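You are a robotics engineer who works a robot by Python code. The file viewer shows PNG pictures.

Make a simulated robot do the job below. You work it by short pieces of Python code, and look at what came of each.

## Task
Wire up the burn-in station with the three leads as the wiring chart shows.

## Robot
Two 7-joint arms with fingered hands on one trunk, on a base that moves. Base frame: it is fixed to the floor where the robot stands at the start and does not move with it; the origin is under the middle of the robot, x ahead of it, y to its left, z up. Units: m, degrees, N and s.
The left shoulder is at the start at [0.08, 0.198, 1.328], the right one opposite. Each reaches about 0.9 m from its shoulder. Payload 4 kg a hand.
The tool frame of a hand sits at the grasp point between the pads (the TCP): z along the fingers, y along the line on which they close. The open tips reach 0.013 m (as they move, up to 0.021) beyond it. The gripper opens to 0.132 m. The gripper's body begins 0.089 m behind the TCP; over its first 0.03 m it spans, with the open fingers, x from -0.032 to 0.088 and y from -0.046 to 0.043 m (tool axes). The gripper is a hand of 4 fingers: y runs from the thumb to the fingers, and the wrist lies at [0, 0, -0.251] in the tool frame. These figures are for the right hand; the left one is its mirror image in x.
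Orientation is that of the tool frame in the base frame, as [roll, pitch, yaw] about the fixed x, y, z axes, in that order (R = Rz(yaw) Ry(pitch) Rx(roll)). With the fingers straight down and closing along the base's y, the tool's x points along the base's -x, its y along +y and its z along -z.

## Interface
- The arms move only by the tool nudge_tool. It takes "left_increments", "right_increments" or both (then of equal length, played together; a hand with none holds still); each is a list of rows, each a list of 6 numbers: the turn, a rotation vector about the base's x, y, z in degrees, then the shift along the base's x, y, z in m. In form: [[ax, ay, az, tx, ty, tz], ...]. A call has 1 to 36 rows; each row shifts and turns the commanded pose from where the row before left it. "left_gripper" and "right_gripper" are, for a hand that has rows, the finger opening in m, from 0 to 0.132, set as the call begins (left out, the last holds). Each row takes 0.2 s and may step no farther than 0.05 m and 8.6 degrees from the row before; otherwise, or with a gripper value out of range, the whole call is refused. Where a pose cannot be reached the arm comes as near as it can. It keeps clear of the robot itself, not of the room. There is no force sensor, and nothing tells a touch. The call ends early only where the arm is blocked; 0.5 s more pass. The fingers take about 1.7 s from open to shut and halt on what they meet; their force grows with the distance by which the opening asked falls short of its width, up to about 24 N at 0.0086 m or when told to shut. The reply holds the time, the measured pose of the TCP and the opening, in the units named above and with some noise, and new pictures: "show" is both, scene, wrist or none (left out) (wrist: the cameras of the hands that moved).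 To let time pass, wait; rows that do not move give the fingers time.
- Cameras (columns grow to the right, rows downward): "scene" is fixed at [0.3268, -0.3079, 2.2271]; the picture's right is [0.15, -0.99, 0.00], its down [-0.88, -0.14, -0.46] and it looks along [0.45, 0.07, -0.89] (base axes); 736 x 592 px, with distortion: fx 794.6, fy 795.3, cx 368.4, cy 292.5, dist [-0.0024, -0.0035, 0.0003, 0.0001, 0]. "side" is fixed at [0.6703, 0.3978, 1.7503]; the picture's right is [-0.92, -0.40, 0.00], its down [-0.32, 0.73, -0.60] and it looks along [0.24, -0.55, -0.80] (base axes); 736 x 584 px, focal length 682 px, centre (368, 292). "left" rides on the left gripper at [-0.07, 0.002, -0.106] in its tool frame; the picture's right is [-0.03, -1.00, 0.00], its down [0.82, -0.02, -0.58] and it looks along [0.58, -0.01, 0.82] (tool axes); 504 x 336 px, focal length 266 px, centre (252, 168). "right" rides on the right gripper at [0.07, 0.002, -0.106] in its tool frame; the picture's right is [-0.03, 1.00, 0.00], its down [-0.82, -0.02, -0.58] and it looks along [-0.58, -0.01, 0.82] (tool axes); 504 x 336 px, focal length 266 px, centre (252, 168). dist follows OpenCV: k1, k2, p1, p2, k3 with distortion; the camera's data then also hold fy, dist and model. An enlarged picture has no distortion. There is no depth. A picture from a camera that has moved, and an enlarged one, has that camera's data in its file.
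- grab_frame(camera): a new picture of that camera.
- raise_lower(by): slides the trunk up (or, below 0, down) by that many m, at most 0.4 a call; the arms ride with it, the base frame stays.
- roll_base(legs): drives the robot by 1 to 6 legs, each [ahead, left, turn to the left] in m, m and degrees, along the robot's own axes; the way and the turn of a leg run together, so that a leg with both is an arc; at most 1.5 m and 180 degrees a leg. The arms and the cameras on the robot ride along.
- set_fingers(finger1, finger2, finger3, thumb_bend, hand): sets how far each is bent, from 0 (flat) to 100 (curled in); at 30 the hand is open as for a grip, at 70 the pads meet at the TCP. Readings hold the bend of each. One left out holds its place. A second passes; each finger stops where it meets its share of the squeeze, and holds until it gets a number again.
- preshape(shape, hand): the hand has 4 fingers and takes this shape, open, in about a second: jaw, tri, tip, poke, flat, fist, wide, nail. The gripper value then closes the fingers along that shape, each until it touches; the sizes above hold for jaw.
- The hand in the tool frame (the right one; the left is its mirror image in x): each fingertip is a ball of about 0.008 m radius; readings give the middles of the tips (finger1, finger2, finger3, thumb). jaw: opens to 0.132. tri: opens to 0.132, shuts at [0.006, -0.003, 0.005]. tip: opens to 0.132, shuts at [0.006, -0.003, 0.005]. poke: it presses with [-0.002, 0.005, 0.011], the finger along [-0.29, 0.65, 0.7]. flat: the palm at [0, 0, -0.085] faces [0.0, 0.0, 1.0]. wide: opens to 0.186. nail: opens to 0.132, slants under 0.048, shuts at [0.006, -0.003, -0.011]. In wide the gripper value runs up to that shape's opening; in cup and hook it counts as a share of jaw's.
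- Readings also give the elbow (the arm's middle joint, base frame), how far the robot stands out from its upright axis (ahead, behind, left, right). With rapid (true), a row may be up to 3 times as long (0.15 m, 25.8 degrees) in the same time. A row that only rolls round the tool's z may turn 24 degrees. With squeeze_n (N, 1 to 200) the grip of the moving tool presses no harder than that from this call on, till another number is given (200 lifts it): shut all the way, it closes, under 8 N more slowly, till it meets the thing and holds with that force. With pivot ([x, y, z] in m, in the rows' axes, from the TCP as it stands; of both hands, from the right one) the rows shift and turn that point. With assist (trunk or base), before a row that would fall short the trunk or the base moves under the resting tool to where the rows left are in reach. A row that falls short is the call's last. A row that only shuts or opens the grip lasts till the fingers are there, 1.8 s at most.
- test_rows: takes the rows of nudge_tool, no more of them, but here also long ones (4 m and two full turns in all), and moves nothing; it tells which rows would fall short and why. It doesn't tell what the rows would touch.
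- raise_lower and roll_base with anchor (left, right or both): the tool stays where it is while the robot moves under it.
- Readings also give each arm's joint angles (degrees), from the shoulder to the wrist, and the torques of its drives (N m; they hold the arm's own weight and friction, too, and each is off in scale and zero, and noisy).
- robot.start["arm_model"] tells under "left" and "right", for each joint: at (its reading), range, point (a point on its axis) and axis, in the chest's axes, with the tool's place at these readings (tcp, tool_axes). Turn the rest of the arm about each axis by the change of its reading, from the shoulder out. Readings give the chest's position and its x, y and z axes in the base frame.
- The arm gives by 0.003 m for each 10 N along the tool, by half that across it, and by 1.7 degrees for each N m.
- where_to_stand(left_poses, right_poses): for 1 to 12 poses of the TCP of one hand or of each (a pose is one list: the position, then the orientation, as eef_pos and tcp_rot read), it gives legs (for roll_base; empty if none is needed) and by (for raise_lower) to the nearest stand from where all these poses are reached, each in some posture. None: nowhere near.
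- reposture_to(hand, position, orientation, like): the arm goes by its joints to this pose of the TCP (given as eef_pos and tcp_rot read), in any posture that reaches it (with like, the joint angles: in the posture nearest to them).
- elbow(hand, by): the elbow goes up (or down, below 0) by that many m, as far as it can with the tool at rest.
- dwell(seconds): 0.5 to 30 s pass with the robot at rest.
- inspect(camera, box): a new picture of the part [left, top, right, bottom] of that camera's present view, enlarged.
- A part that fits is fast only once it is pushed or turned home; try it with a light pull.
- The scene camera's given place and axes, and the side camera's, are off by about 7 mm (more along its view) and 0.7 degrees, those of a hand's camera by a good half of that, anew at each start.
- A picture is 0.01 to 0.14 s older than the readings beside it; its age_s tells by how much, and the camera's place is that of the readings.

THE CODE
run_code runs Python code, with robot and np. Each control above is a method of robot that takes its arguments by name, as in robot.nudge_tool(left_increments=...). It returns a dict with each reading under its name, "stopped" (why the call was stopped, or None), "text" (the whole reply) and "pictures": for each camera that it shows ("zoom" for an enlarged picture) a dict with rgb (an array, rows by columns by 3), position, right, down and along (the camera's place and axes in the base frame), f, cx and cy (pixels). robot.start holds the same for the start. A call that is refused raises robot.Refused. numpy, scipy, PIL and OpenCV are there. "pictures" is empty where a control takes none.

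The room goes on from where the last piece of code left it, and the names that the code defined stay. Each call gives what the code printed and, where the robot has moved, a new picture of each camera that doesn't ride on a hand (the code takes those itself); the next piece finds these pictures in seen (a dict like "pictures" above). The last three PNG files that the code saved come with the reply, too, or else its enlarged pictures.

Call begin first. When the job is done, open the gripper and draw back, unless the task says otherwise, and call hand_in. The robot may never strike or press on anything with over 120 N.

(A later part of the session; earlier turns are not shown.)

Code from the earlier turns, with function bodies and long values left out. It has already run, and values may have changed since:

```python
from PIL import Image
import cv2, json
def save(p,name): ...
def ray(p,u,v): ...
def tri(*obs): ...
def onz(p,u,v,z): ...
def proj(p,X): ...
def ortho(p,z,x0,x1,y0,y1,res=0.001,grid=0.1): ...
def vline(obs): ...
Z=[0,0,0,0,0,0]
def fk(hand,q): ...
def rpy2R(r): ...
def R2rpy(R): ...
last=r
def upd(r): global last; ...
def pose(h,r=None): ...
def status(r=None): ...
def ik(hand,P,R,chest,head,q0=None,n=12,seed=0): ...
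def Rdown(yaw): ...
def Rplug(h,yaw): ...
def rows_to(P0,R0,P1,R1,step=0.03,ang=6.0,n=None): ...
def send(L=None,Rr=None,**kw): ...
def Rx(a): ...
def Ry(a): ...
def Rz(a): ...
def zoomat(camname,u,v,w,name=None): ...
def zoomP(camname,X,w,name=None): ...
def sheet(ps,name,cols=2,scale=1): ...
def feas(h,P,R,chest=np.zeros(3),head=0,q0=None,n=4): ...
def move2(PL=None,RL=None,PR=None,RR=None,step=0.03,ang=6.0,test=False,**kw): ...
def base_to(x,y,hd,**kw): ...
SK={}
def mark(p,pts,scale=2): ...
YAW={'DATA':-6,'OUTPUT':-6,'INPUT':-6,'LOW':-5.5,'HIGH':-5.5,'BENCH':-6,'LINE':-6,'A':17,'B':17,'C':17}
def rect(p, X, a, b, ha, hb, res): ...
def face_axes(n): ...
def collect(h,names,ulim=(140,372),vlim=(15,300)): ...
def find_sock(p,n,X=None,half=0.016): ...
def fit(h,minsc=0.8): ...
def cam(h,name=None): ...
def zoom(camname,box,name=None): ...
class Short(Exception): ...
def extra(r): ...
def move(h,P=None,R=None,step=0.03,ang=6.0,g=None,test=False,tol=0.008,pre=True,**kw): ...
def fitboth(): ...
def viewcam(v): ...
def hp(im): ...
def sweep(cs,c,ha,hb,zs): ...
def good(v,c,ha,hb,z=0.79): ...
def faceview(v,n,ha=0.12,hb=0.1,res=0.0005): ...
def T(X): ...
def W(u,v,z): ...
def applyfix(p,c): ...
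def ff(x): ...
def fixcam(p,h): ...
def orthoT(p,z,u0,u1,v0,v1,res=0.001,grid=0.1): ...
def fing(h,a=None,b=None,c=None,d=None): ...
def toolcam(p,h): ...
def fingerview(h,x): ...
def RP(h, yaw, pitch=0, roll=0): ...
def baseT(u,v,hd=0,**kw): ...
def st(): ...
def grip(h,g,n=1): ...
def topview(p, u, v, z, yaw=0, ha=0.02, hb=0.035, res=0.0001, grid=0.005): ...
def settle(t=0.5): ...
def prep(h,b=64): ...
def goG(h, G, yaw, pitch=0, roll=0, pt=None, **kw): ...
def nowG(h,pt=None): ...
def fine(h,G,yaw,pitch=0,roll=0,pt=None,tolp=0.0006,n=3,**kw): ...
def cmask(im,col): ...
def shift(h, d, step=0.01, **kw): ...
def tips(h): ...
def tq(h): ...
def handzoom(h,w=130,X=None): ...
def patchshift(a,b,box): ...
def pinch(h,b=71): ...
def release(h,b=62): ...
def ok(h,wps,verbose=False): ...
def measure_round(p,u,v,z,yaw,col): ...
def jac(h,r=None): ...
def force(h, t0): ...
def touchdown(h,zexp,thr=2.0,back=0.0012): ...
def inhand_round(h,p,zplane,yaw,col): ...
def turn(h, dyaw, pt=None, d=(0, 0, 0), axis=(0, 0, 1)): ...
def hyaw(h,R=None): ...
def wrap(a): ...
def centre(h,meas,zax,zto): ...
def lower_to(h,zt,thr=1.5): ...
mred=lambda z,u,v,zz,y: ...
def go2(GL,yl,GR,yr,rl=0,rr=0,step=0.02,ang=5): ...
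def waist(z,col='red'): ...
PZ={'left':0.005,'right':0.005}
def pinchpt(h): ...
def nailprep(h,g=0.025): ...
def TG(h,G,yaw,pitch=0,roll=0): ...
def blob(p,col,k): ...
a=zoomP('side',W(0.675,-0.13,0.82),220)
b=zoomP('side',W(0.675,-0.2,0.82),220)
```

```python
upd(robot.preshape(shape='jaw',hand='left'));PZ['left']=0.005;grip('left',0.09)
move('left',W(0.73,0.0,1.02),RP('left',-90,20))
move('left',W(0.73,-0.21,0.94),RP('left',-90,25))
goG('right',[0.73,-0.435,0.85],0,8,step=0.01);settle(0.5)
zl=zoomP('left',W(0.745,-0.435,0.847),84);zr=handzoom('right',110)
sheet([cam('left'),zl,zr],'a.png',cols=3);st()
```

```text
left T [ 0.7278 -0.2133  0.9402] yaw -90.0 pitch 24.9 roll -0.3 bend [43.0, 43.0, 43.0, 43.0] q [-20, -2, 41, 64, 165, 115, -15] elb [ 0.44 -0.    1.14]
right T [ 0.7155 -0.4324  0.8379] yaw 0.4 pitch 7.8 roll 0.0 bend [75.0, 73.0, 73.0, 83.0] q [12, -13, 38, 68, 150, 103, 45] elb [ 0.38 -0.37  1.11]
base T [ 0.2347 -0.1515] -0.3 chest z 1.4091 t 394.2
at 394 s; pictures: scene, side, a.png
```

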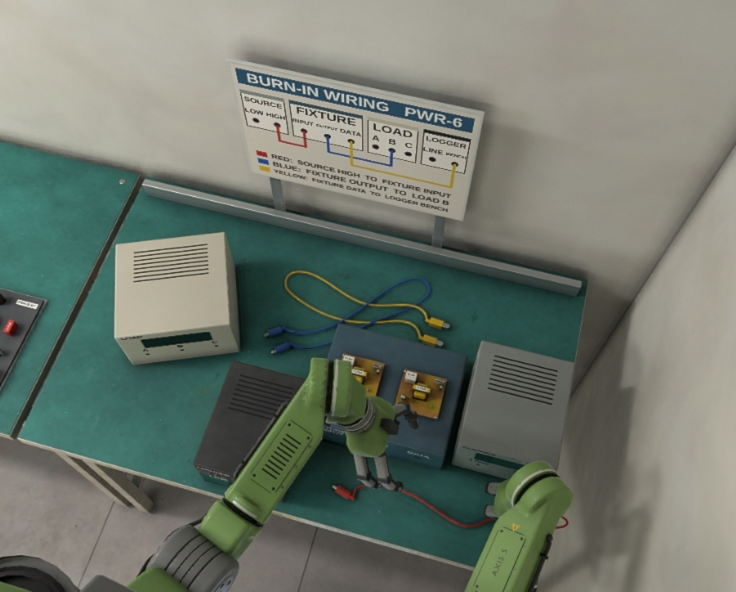

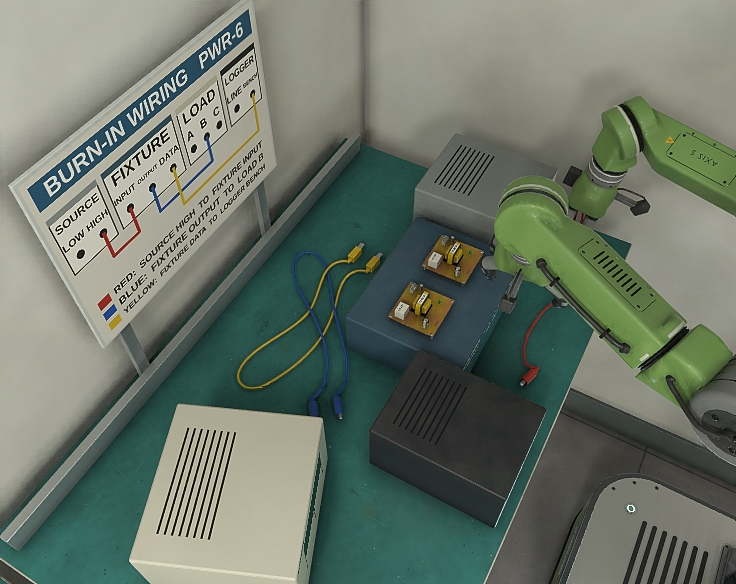

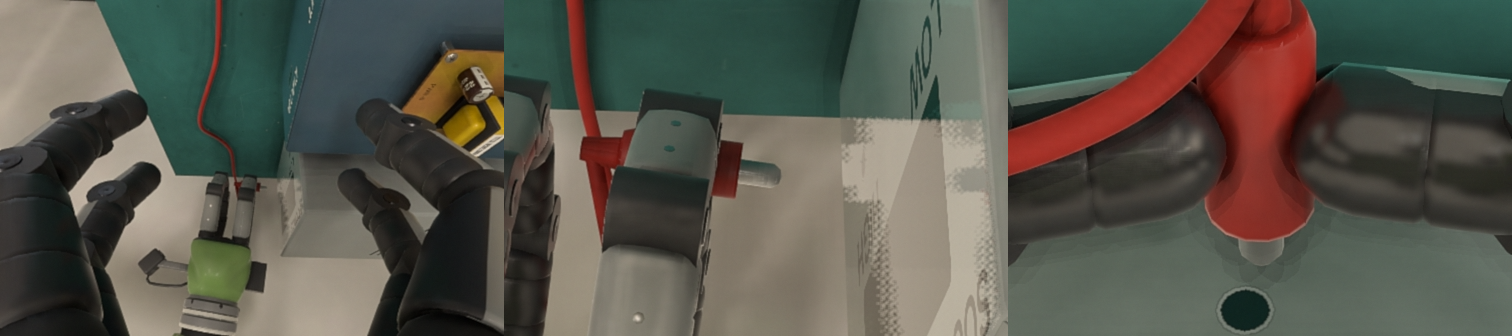

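```python
def gridlabel(im,ha,hb,res,grid=0.005):
    im=np.ascontiguousarray(im);H,Wd=im.shape[:2];o=im.copy()
    for k in np.arange(-0.1,0.1001,grid):
        c=int(round((ha+k)/res));r=int(round((hb-k)/res));col=(255,255,255) if abs(k)<1e-6 else (255,0,255)
        cv2.line(o,(c,0),(c,H),col,1);cv2.line(o,(0,r),(Wd,r),col,1)
    im=cv2.addWeighted(im,0.65,o,0.35,0)
    for k in np.arange(-0.1,0.1001,grid):
        c=int(round((ha+k)/res));r=int(round((hb-k)/res))
        cv2.putText(im,'%d'%round(k*1000),(c-8,12),0,0.4,(255,255,0),1);cv2.putText(im,'%d'%round(k*1000),(2,r+4),0,0.4,(255,255,0),1)
    return im
def sockframe(n):
    y=np.radians(YAW[n]);f=np.array([np.cos(y),np.sin(y),0]);return f,np.array([np.sin(y),-np.cos(y),0]),np.array([0,0,1.])
def sideview(p,X,n,lat=0,back=0.025,ha=0.035,hb=0.015,res=0.0001):
    # vertical plane along the socket axis; right = into the box; labels from the socket mouth
    f,rt,up=sockframe(n);full=ha+back
    im=gridlabel(rect(p,X+rt*lat,f,-up,full,hb,res),full,hb,res)
    return im[:,:int(round((full+ha-back)/res))]
def overview(p,X,n,dz=0,ha=0.015,res=0.0001):
    f,rt,up=sockframe(n);hb=0.06
    im=gridlabel(rect(p,X+up*dz,rt,-f,ha,hb,res),ha,hb,res)
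    im=im[int(0.052/res):int(0.11/res)].copy()
    for k in np.arange(-0.01,0.0101,0.005):cv2.putText(im,'%d'%round(k*1000),(int((ha+k)/res)-8,12),0,0.4,(255,255,0),1)
    return im
def sock_now(h,n):
    # socket centre as this hand's camera sees it now, on the known face plane
    z=zoomP(h,SK[n],84);uv,sc,vis=find_sock(z,n,half=0.014);o,d=ray(z,*uv);f=sockframe(n)[0]
    return o+d*((SK[n]-o)@f)/(d@f),sc
def look(h,n,obs,name='a.png',lat=0,dz=0,X=None):
    X=SK[n] if X is None else X;f=sockframe(n)[0];G=W(*nowG(h))
    zo=zoomP(obs,G+f*0.012,84) if obs in('left','right') else zoomP(obs,G+f*0.012,122)
    zh=zoomP(h,G+f*0.012,130)
    A=sideview(zo,X,n,lat);B=overview(zh,X,n,dz)
    o=np.zeros((max(B.shape[0],A.shape[0]+336),A.shape[1]+B.shape[1],3),np.uint8)
    o[:A.shape[0],:A.shape[1]]=A;o[:B.shape[0],A.shape[1]:]=B;o[A.shape[0]:A.shape[0]+336,:504]=zh['rgb']
    Image.fromarray(o).save(name);return zo,zh
goG('right',[0.735,-0.4351,0.8475],0,1,step=0.005);settle(0.5)
Xs,sc=sock_now('right','HIGH');print(T(Xs),T(SK['HIGH']),sc,nowG('right'))
zo,zh=look('right','HIGH','left')
```

```text
[ 0.7736 -0.4339  0.8478] [ 0.7736 -0.4351  0.8458] 0.9772005081176758 [ 0.7345 -0.4357  0.8475]
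at 396 s; pictures: scene, side, a.png
```

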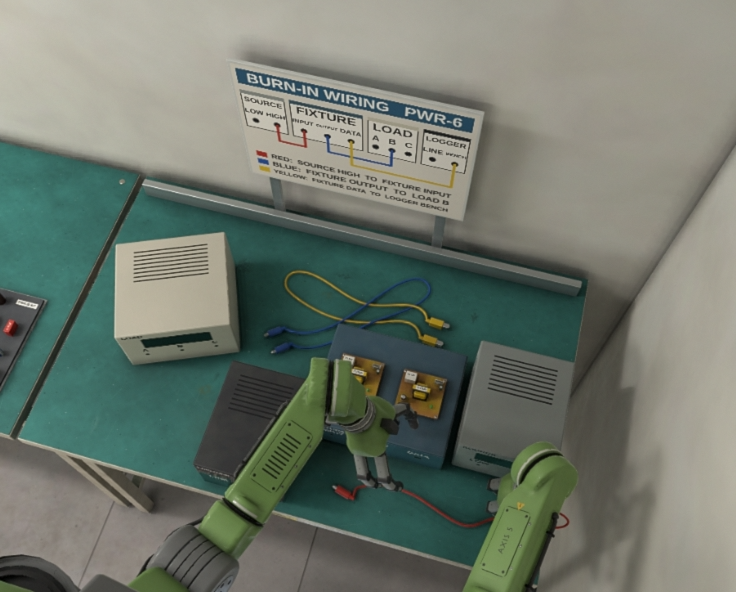

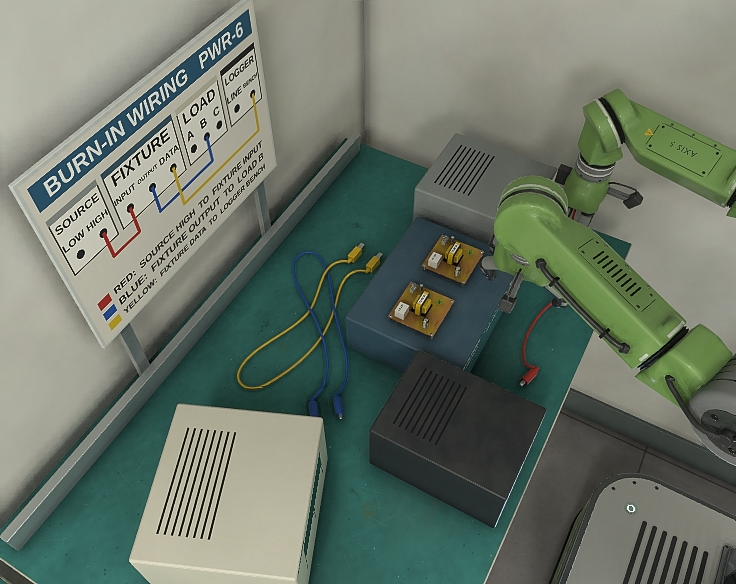

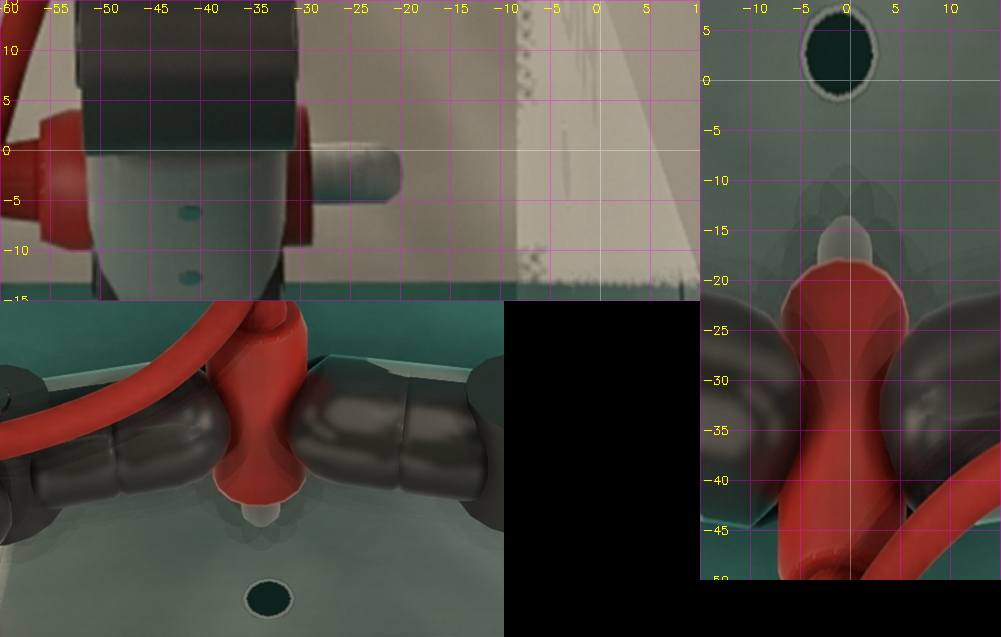

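```python
def sshift(h,n,df=0,dr=0,dz=0,step=0.003,**kw):
    f,rt,up=sockframe(n);return shift(h,T(f*df+rt*dr+up*dz),step,**kw)
sshift('right','HIGH',0.010,-0.0006,0.0025);settle(0.5)
Xs,sc=sock_now('right','HIGH');print(T(Xs),sc,nowG('right'))
zo,zh=look('right','HIGH','left')
```

```text
[ 0.7736 -0.4336  0.8463] 0.9202322959899902 [ 0.7443 -0.4349  0.8507]
at 397 s; pictures: scene, side, a.png
```

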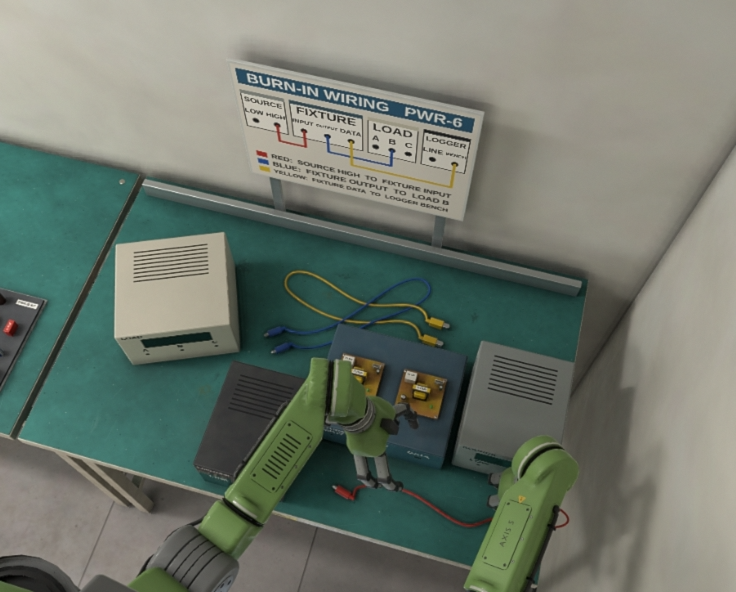

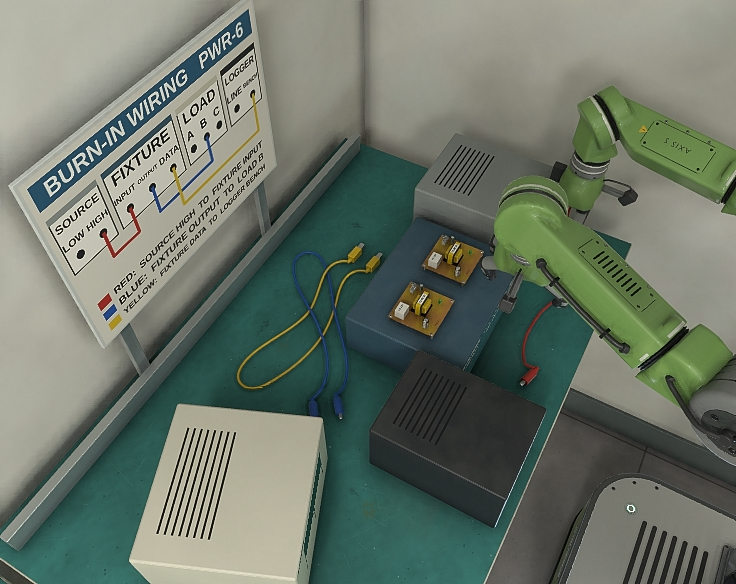

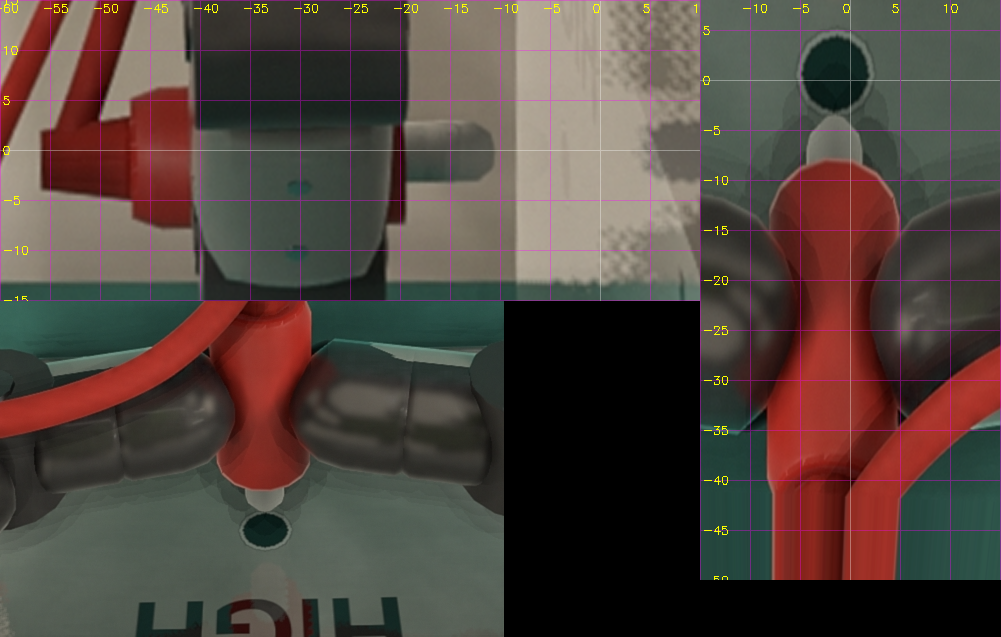

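```python
sshift('right','HIGH',0.0055,0.0,-0.0016);settle(0.5)
print(nowG('right'));t0=tq('right')
zo,zh=look('right','HIGH','left')
```

```text
[ 0.7489 -0.435   0.8478]
at 398 s; pictures: scene, side, a.png
```

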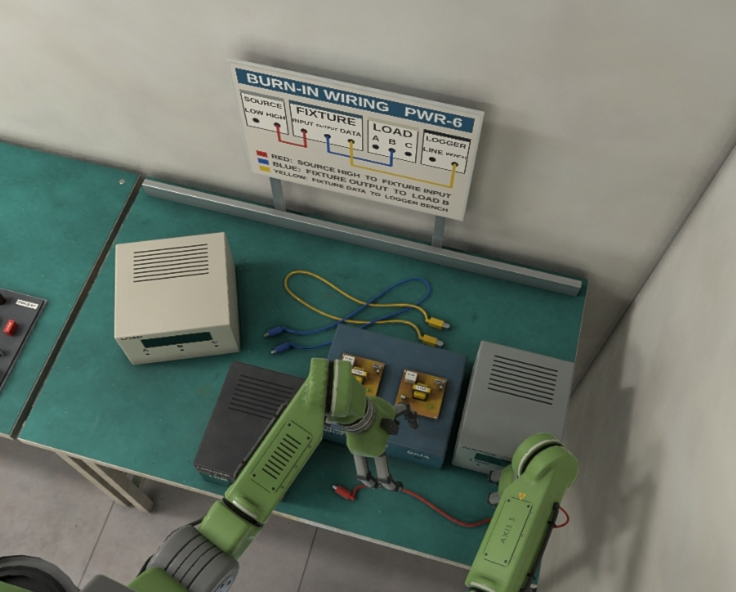

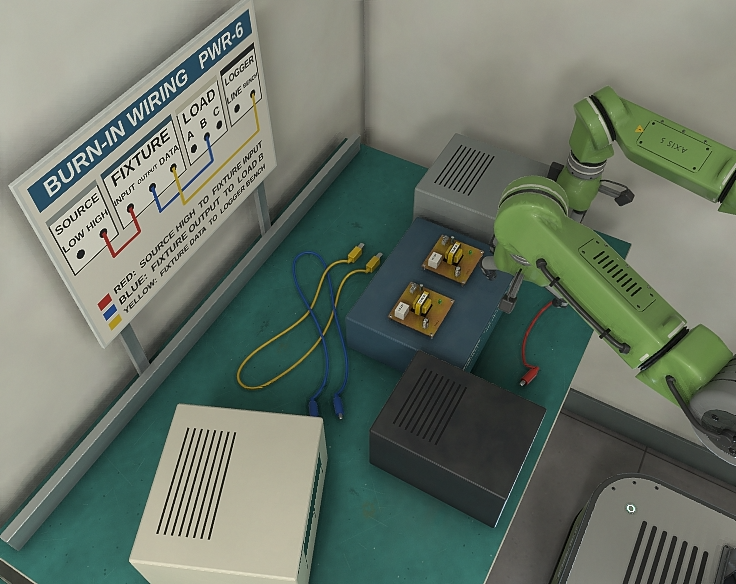

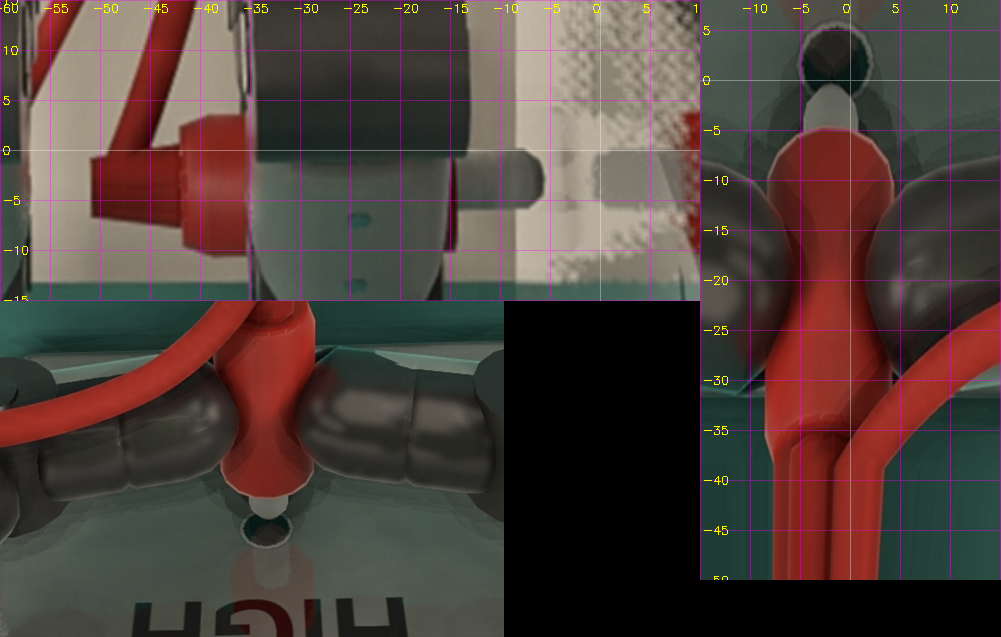

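```python
def sforce(h,n,t0):
    F=W(*force(h,t0));return np.array([F@a for a in sockframe(n)]).round(1)
def srel(h,n):
    d=W(*nowG(h))-SK[n];return (np.array([d@a for a in sockframe(n)])*1000).round(1)
sshift('right','HIGH',0.001,0.0003,0.001);print(srel('right','HIGH'),sforce('right','HIGH',t0))
for i in range(3):
    sshift('right','HIGH',0.0013);F=sforce('right','HIGH',t0);print(srel('right','HIGH'),F)
    if F[0]<-4:break
zo,zh=look('right','HIGH','left')
```

```text
[-21.6  -0.7   2.6] [ 0.7  0.1 -0.6]
[-22.4  -0.1   3.3] [-0.5  0.9 -1.2]
[-20.   -1.4   2.2] [ 0.   1.3 -2. ]
[-20.4  -1.8   2.3] [-2.9  0.7 -0.9]
at 400 s; pictures: scene, side, a.png
```

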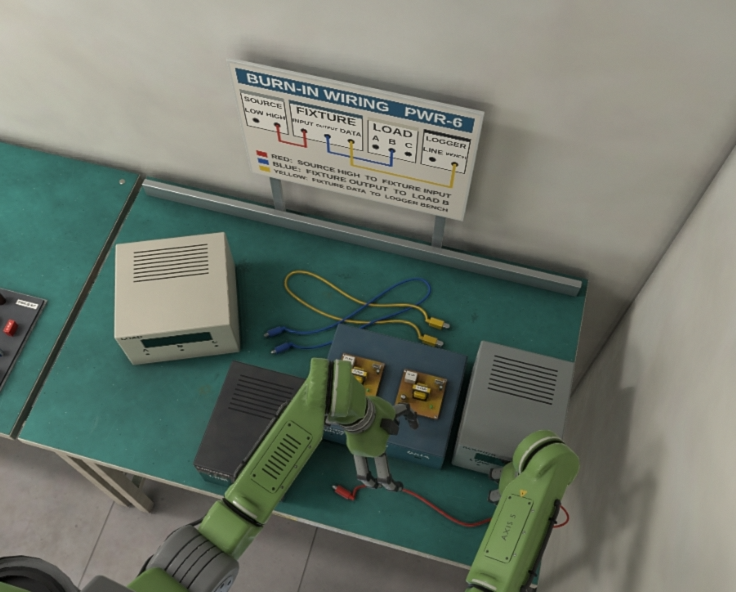

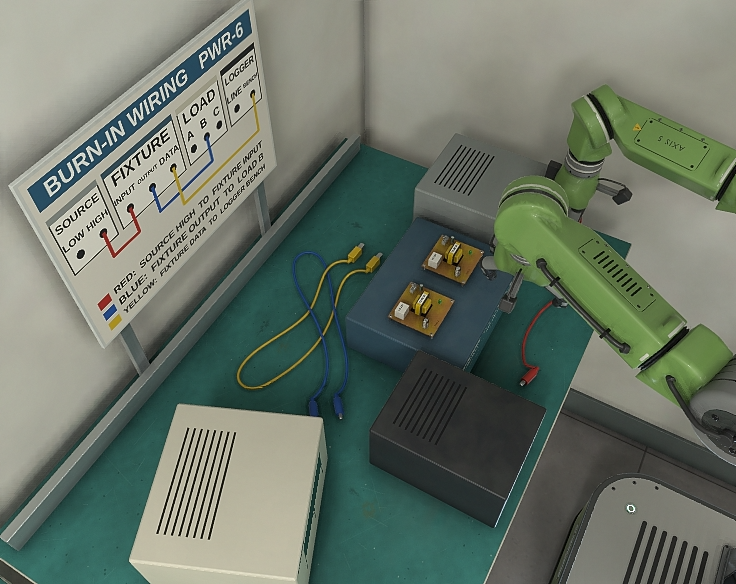

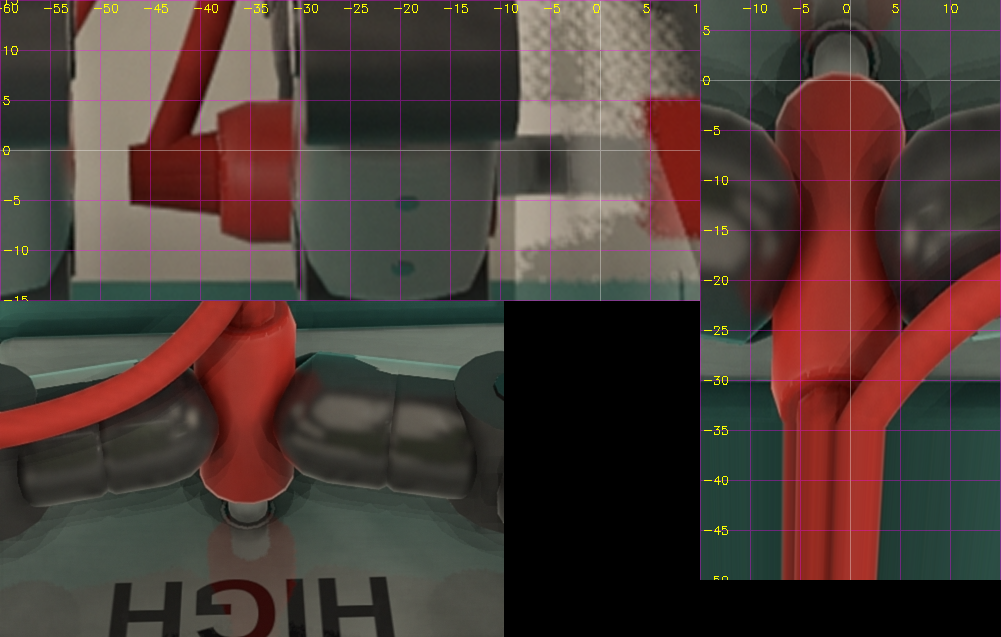

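```python
def push(h,n,t0,steps,d=0.0013,lim=10,stop=None):
    for i in range(steps):
        sshift(h,n,d);F=sforce(h,n,t0);s=srel(h,n);print(s,F)
        if -F[0]>lim or (stop is not None and s[0]>stop):break
push('right','HIGH',t0,7,lim=9)
zo,zh=look('right','HIGH','left')
```

```text
[-18.4  -0.4   3.6] [-4.3  0.5 -0.5]
[-19.2  -1.1   2.6] [-6.   0.5  0.6]
[-16.9  -0.4   2.5] [-7.6  0.6  1.1]
[-17.5  -0.2   3.3] [-8.6  0.9  0.9]
[-16.   -0.7   1.7] [-9.7 -0.8  1.5]
at 402 s; pictures: scene, side, a.png
```

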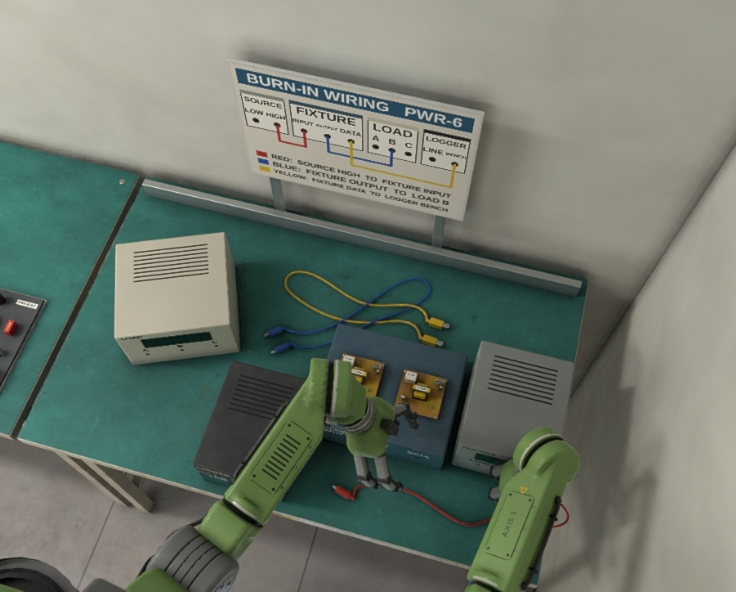

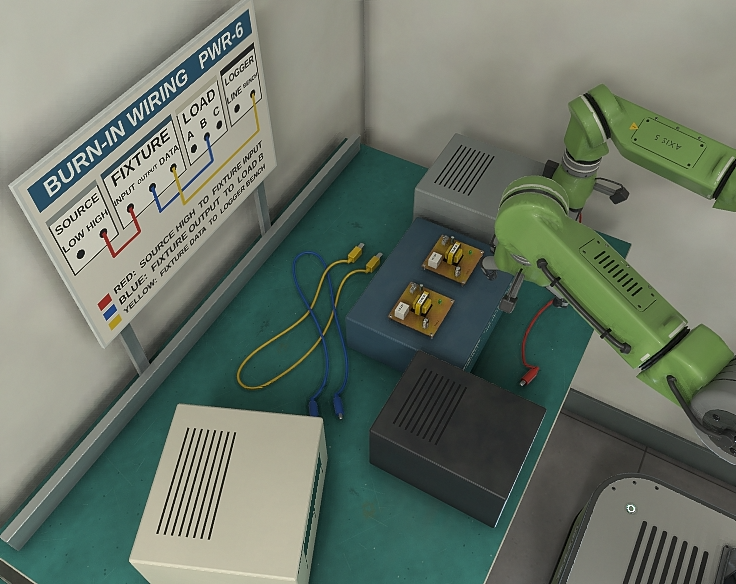

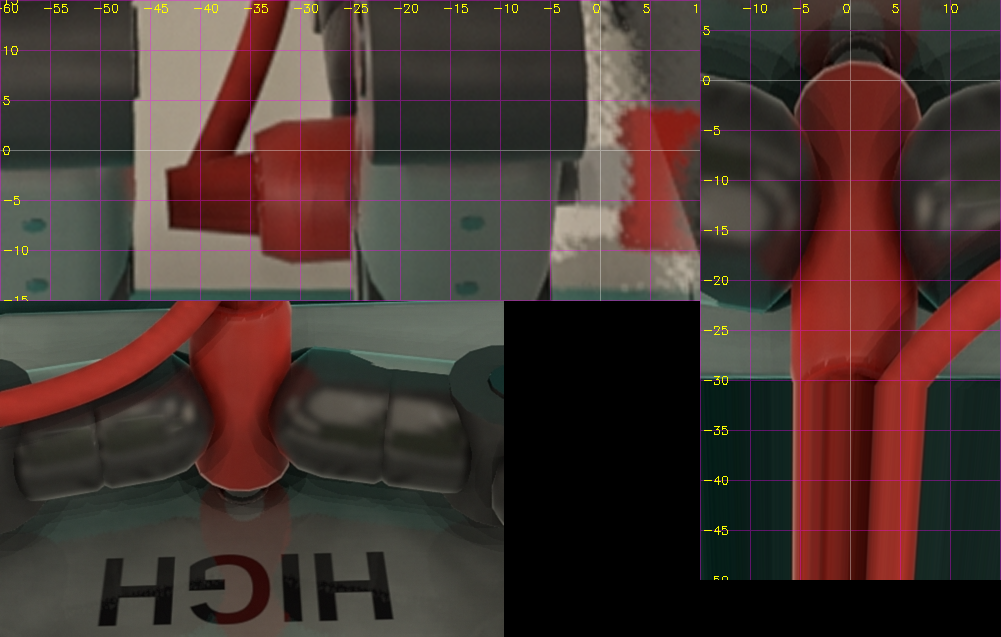

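```python
send(Rr=[Z],right_gripper=0.0,squeeze_n=24);print(tips('right'))
sshift('right','HIGH',0,0,0.0008);print(srel('right','HIGH'),sforce('right','HIGH',t0))
push('right','HIGH',t0,4,lim=14)
zo,zh=look('right','HIGH','left')
```

```text
[[-0.0182, 0.0106, -0.012], [-0.0182, -0.0108, -0.0123]]
[-15.9  -0.7   2.1] [-7.3  0.2 -2.2]
[-15.7  -0.8   2. ] [-11.    1.5   0.8]
[-15.1   1.    2. ] [-13.6   0.7   2. ]
[-10.7  -0.4   2.6] [-10.    2.4   0.7]
[-10.6  -0.5   2.9] [-8.9  1.3 -1.2]
at 405 s; pictures: scene, side, a.png
```

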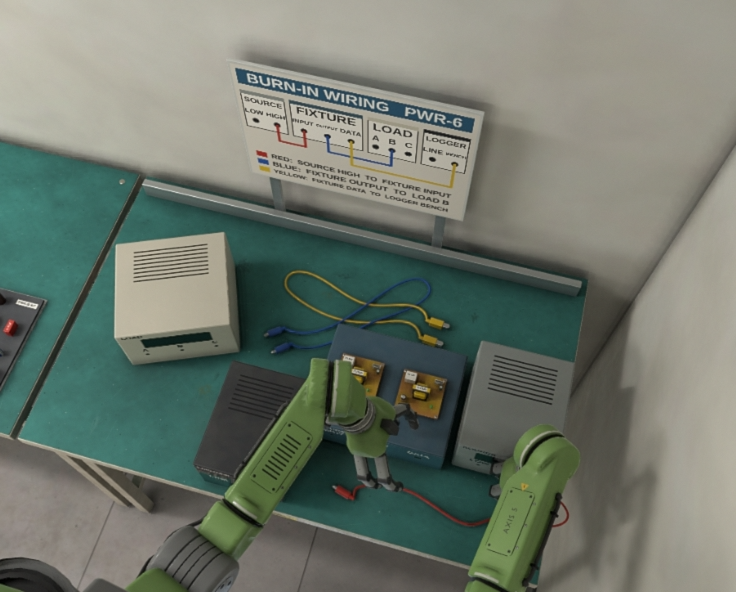

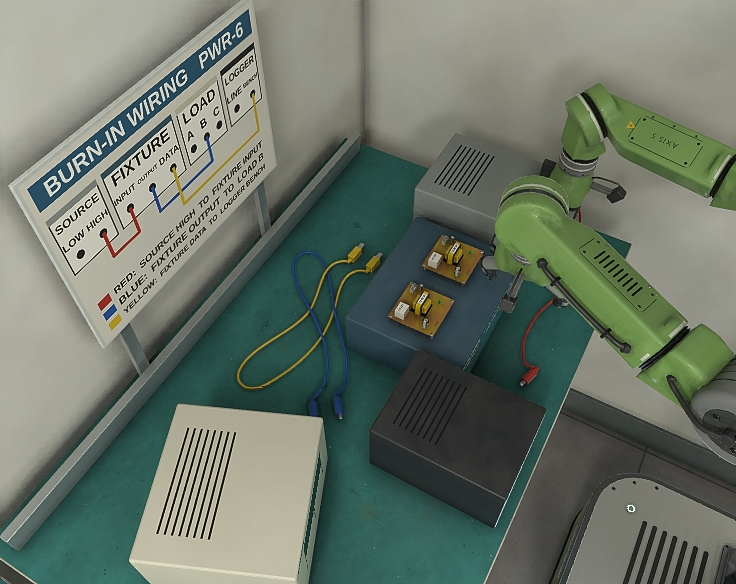

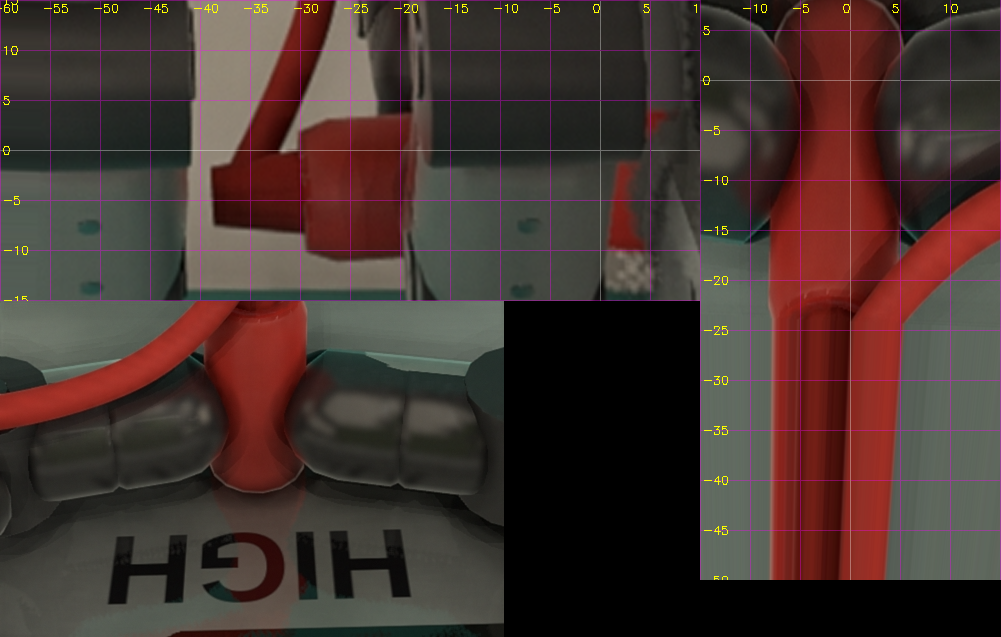

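```python
def pulltest(h,n,t0,Fp=3.0):
    for i in range(12):
        sshift(h,n,-0.0011);F=sforce(h,n,t0);print('pull',srel(h,n),F)
        if F[0]>Fp:break
pulltest('right','HIGH',t0)
zo,zh=look('right','HIGH','left','b.png')
push('right','HIGH',t0,6,d=0.0011,lim=4)
sshift('right','HIGH',-0.001)
grip('right',0.03);settle(1);print(tips('right'))
sshift('right','HIGH',-0.012,0,0.002)
zo,zh=look('right','HIGH','left')
```

```text
pull [-11.9  -1.    2.7] [-6.5  2.4 -1.8]
pull [-12.   -0.9   2.9] [-2.4  0.2 -4.6]
pull [-12.1  -0.7   3.1] [-0.9 -0.9 -4.7]
pull [-11.    0.4   2.5] [-0.4 -0.1 -3.1]
pull [-11.2   0.6   2.8] [ 3.7 -0.8 -4.8]
[-11.2   0.6   2.8] [ 1.3  0.1 -3.5]
[-11.2   0.5   2.8] [-1.5  0.7 -2.5]
[-11.    0.5   2.6] [-8.4  0.6 -0.2]
[[-0.0185, 0.0231, -0.0112], [-0.0182, -0.023, -0.0116]]
at 413 s; pictures: scene, side, b.png, a.png
```

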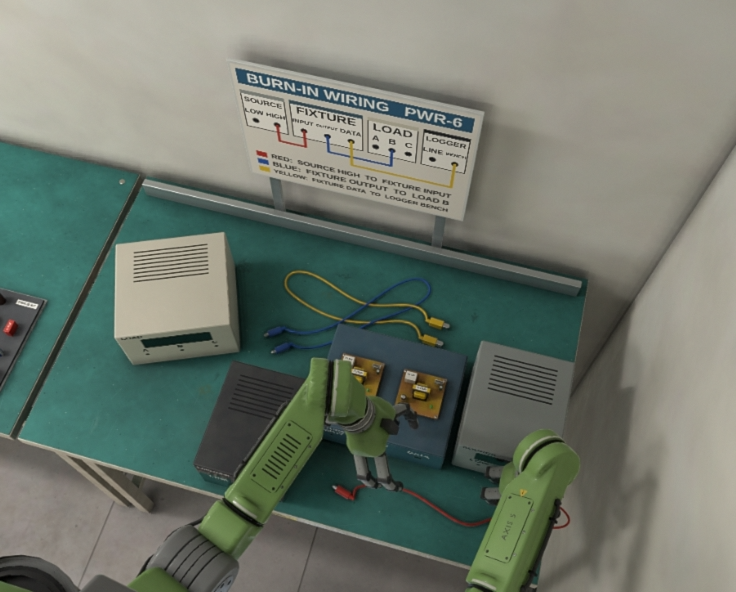

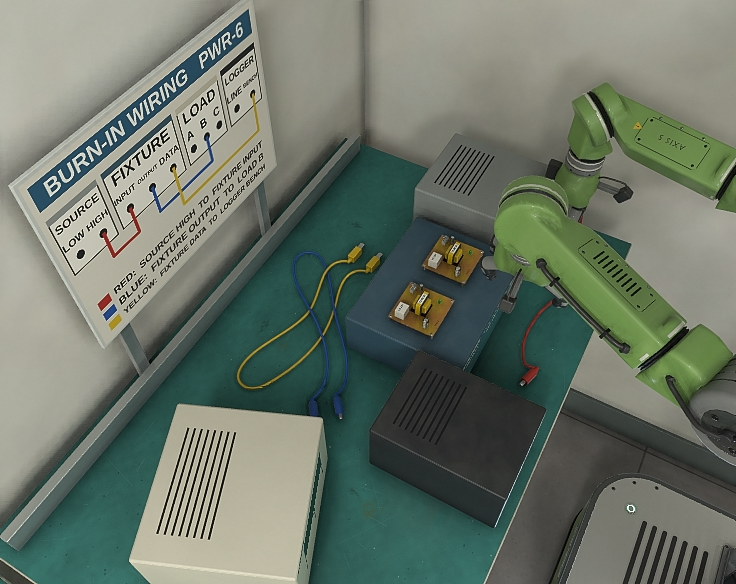

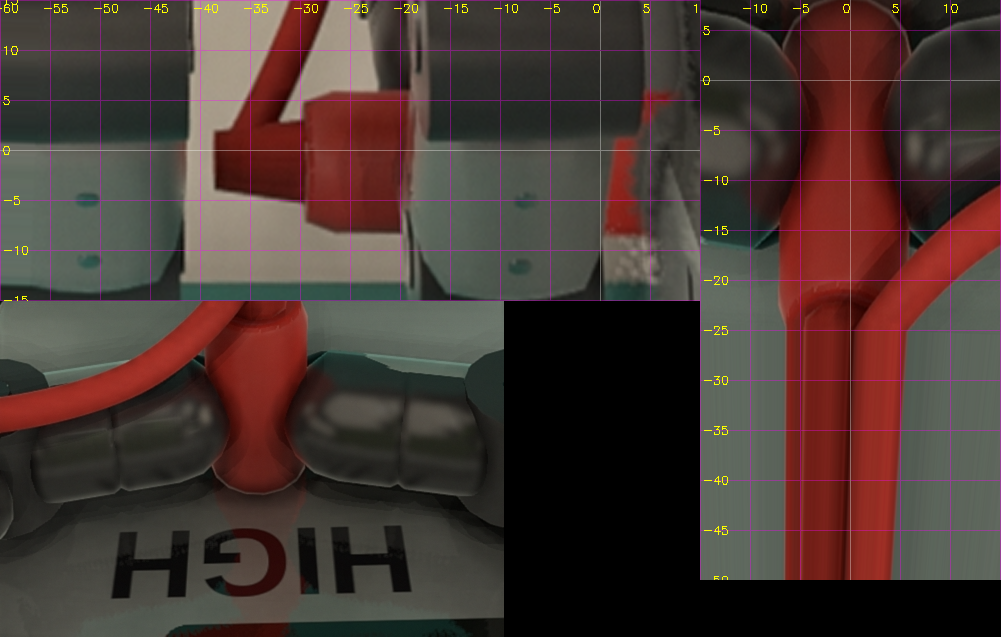

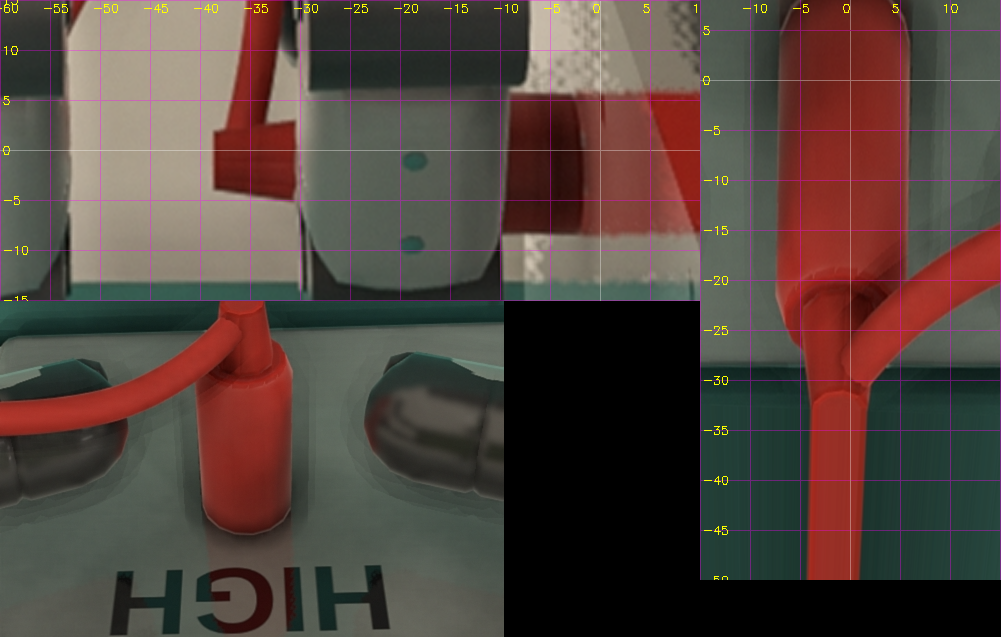

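```python
sshift('right','HIGH',0.004,0,0.03,step=0.006);a=cam('right');b=zoomP('left',W(0.73,-0.45,0.86),130)
sshift('right','HIGH',-0.005,0,0.05,step=0.008);c=cam('right');d=zoomP('left',W(0.73,-0.45,0.86),130)
sheet([a,b,c,d],'a.png')
```

```text
at 417 s; pictures: scene, side, a.png
```

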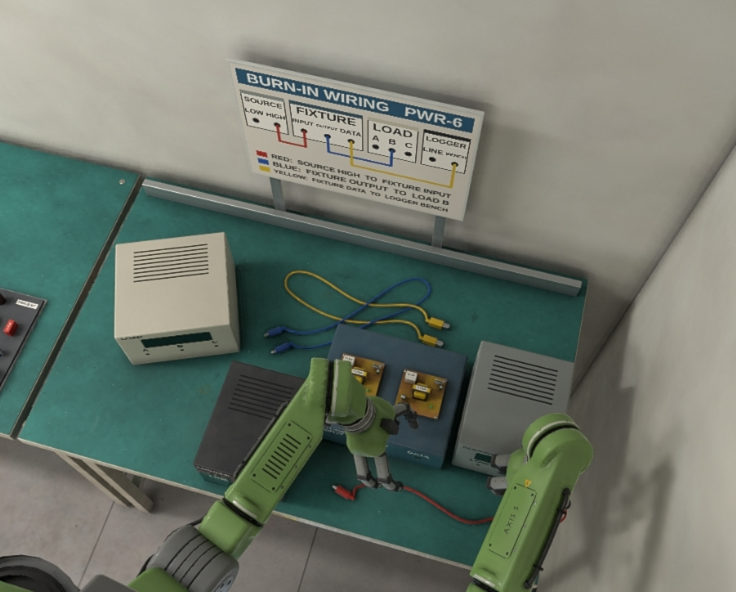

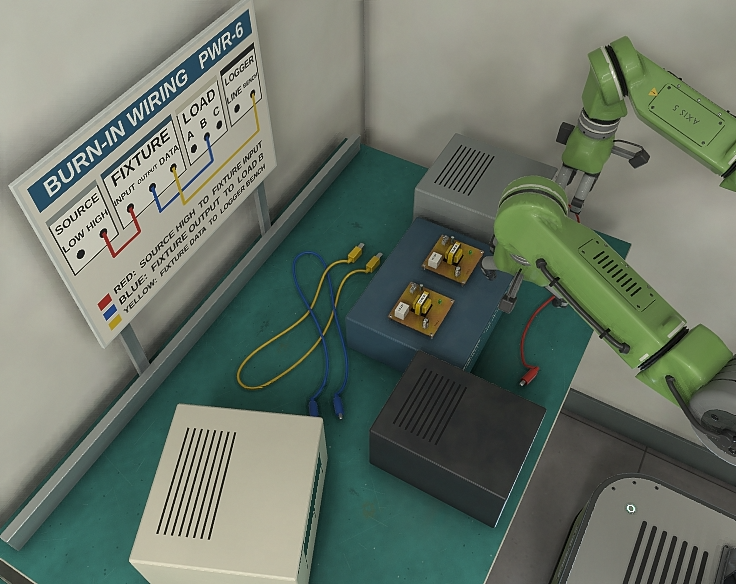

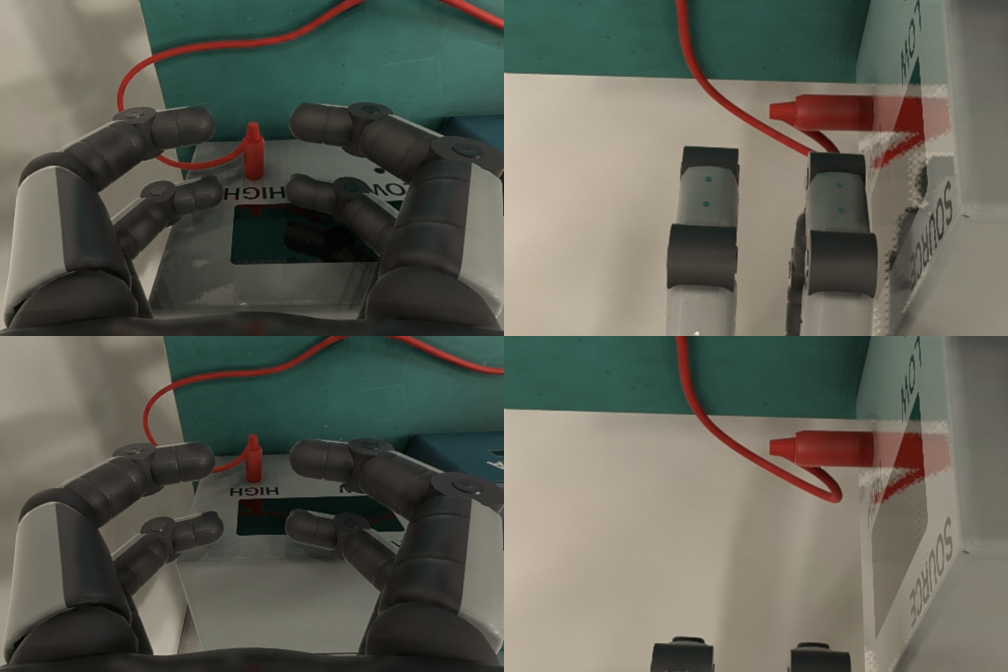

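```python
move('right',W(0.72,-0.44,0.99),RP('right',0))
move('left',W(0.70,-0.13,0.99),RP('left',-30))
move('left',W(0.68,0.0,1.0),RP('left',40))
nailprep('left')
zs_=zoomP('scene',W(0.655,-0.14,0.8075),122);b=blob(zs_,'red',10);c=T(onz(zs_,*b,0.8075));print(c)
Image.fromarray(topview(zs_,c[0],c[1],0.8075,0,0.05,0.05,0.0002,0.01)).save('a.png')
```

```text
left 0.0252 [[-0.0186, 0.0208, -0.0107], [0.0172, 0.0199, -0.0112], [0.0182, -0.0201, -0.0103], [-0.0182, -0.0212, -0.0098]]
[ 0.672  -0.1361  0.8075]
at 427 s; pictures: scene, side, a.png
```

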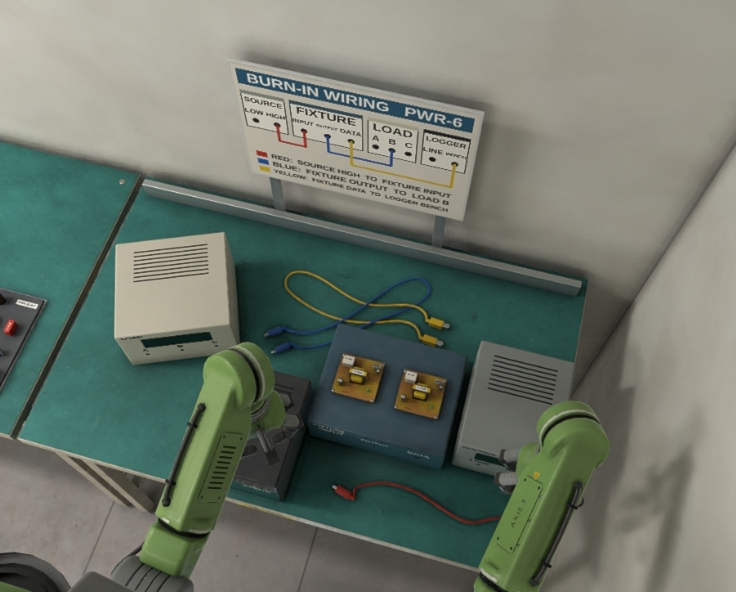

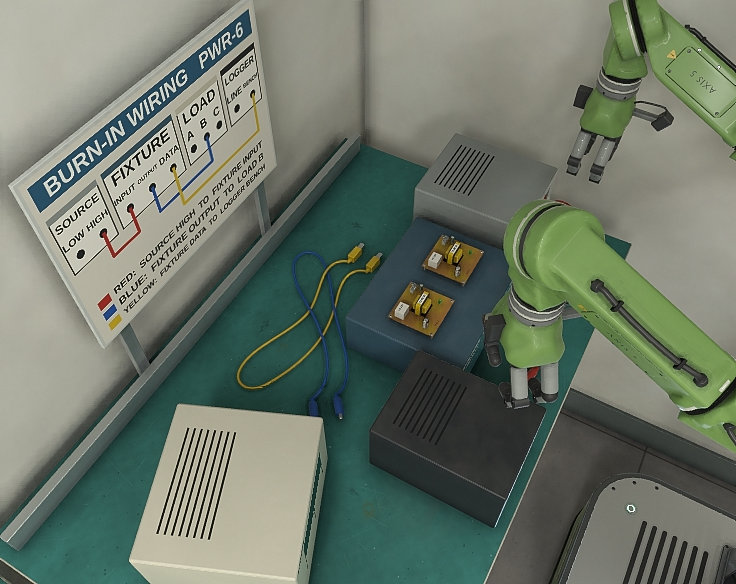

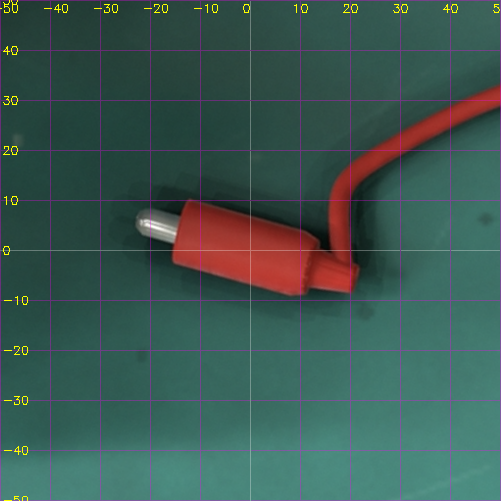

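```python
GB=0.017
def mred(z,u,v,zz,y,col='red'):
    m=measure_round(z,u,v,zz,y,col);m['G']=m['sh']-GB*np.array([np.cos(np.radians(m['yaw'])),np.sin(np.radians(m['yaw'])),0]);return m
def feel(h,thr=2.0,n=10,d=0.0012):
    t0=tq(h);log=[]
    for i in range(n):
        shift(h,[0,0,-d]);F=force(h,t0);log.append((float(round(nowG(h)[2],4)),float(round(F[2],1))))
        if F[2]>thr and nowG(h)[2]<ZS+0.0135:break
        if F[2]>thr+3:break
    print('feel',log);return t0
ZS=0.801
goG('left',[0.671,-0.14,0.97],76,-4)
goG('left',[0.671,-0.14,0.835],76,-4,step=0.015)
centre('left',mred,0.8075,0.824);centre('left',mred,0.8075,0.817)
t0=feel('left')
n0=handzoom('left',160)
sheet([n0,cam('left')],'a.png');st()
```

```text
centre [-0.0008  0.002  -0.0128] -1.4 12.7 251
centre [ 0.0005 -0.0003 -0.0069] 0.9 12.7 250
feel [(0.8159, 0.5), (0.8138, 0.0), (0.8133, 1.2), (0.8111, 0.3), (0.8102, 0.5), (0.8098, 0.7), (0.8092, 0.9), (0.8075, 2.9)]
left T [ 0.6655 -0.1559  0.7979] yaw 75.2 pitch -4.4 roll 0.1 bend [68.0, 68.0, 68.0, 52.0] q [-27, 4, 11, 70, 152, 103, 160] elb [0.4  0.   1.11]
right T [ 0.7189 -0.4395  0.9895] yaw -0.1 pitch 0.0 roll 0.3 bend [66.0, 66.0, 66.0, 50.0] q [12, -12, 57, 64, 125, 142, 22] elb [ 0.42 -0.38  1.17]
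base T [ 0.2347 -0.1515] -0.3 chest z 1.4261 t 436.8
at 437 s; pictures: scene, side, a.png
```

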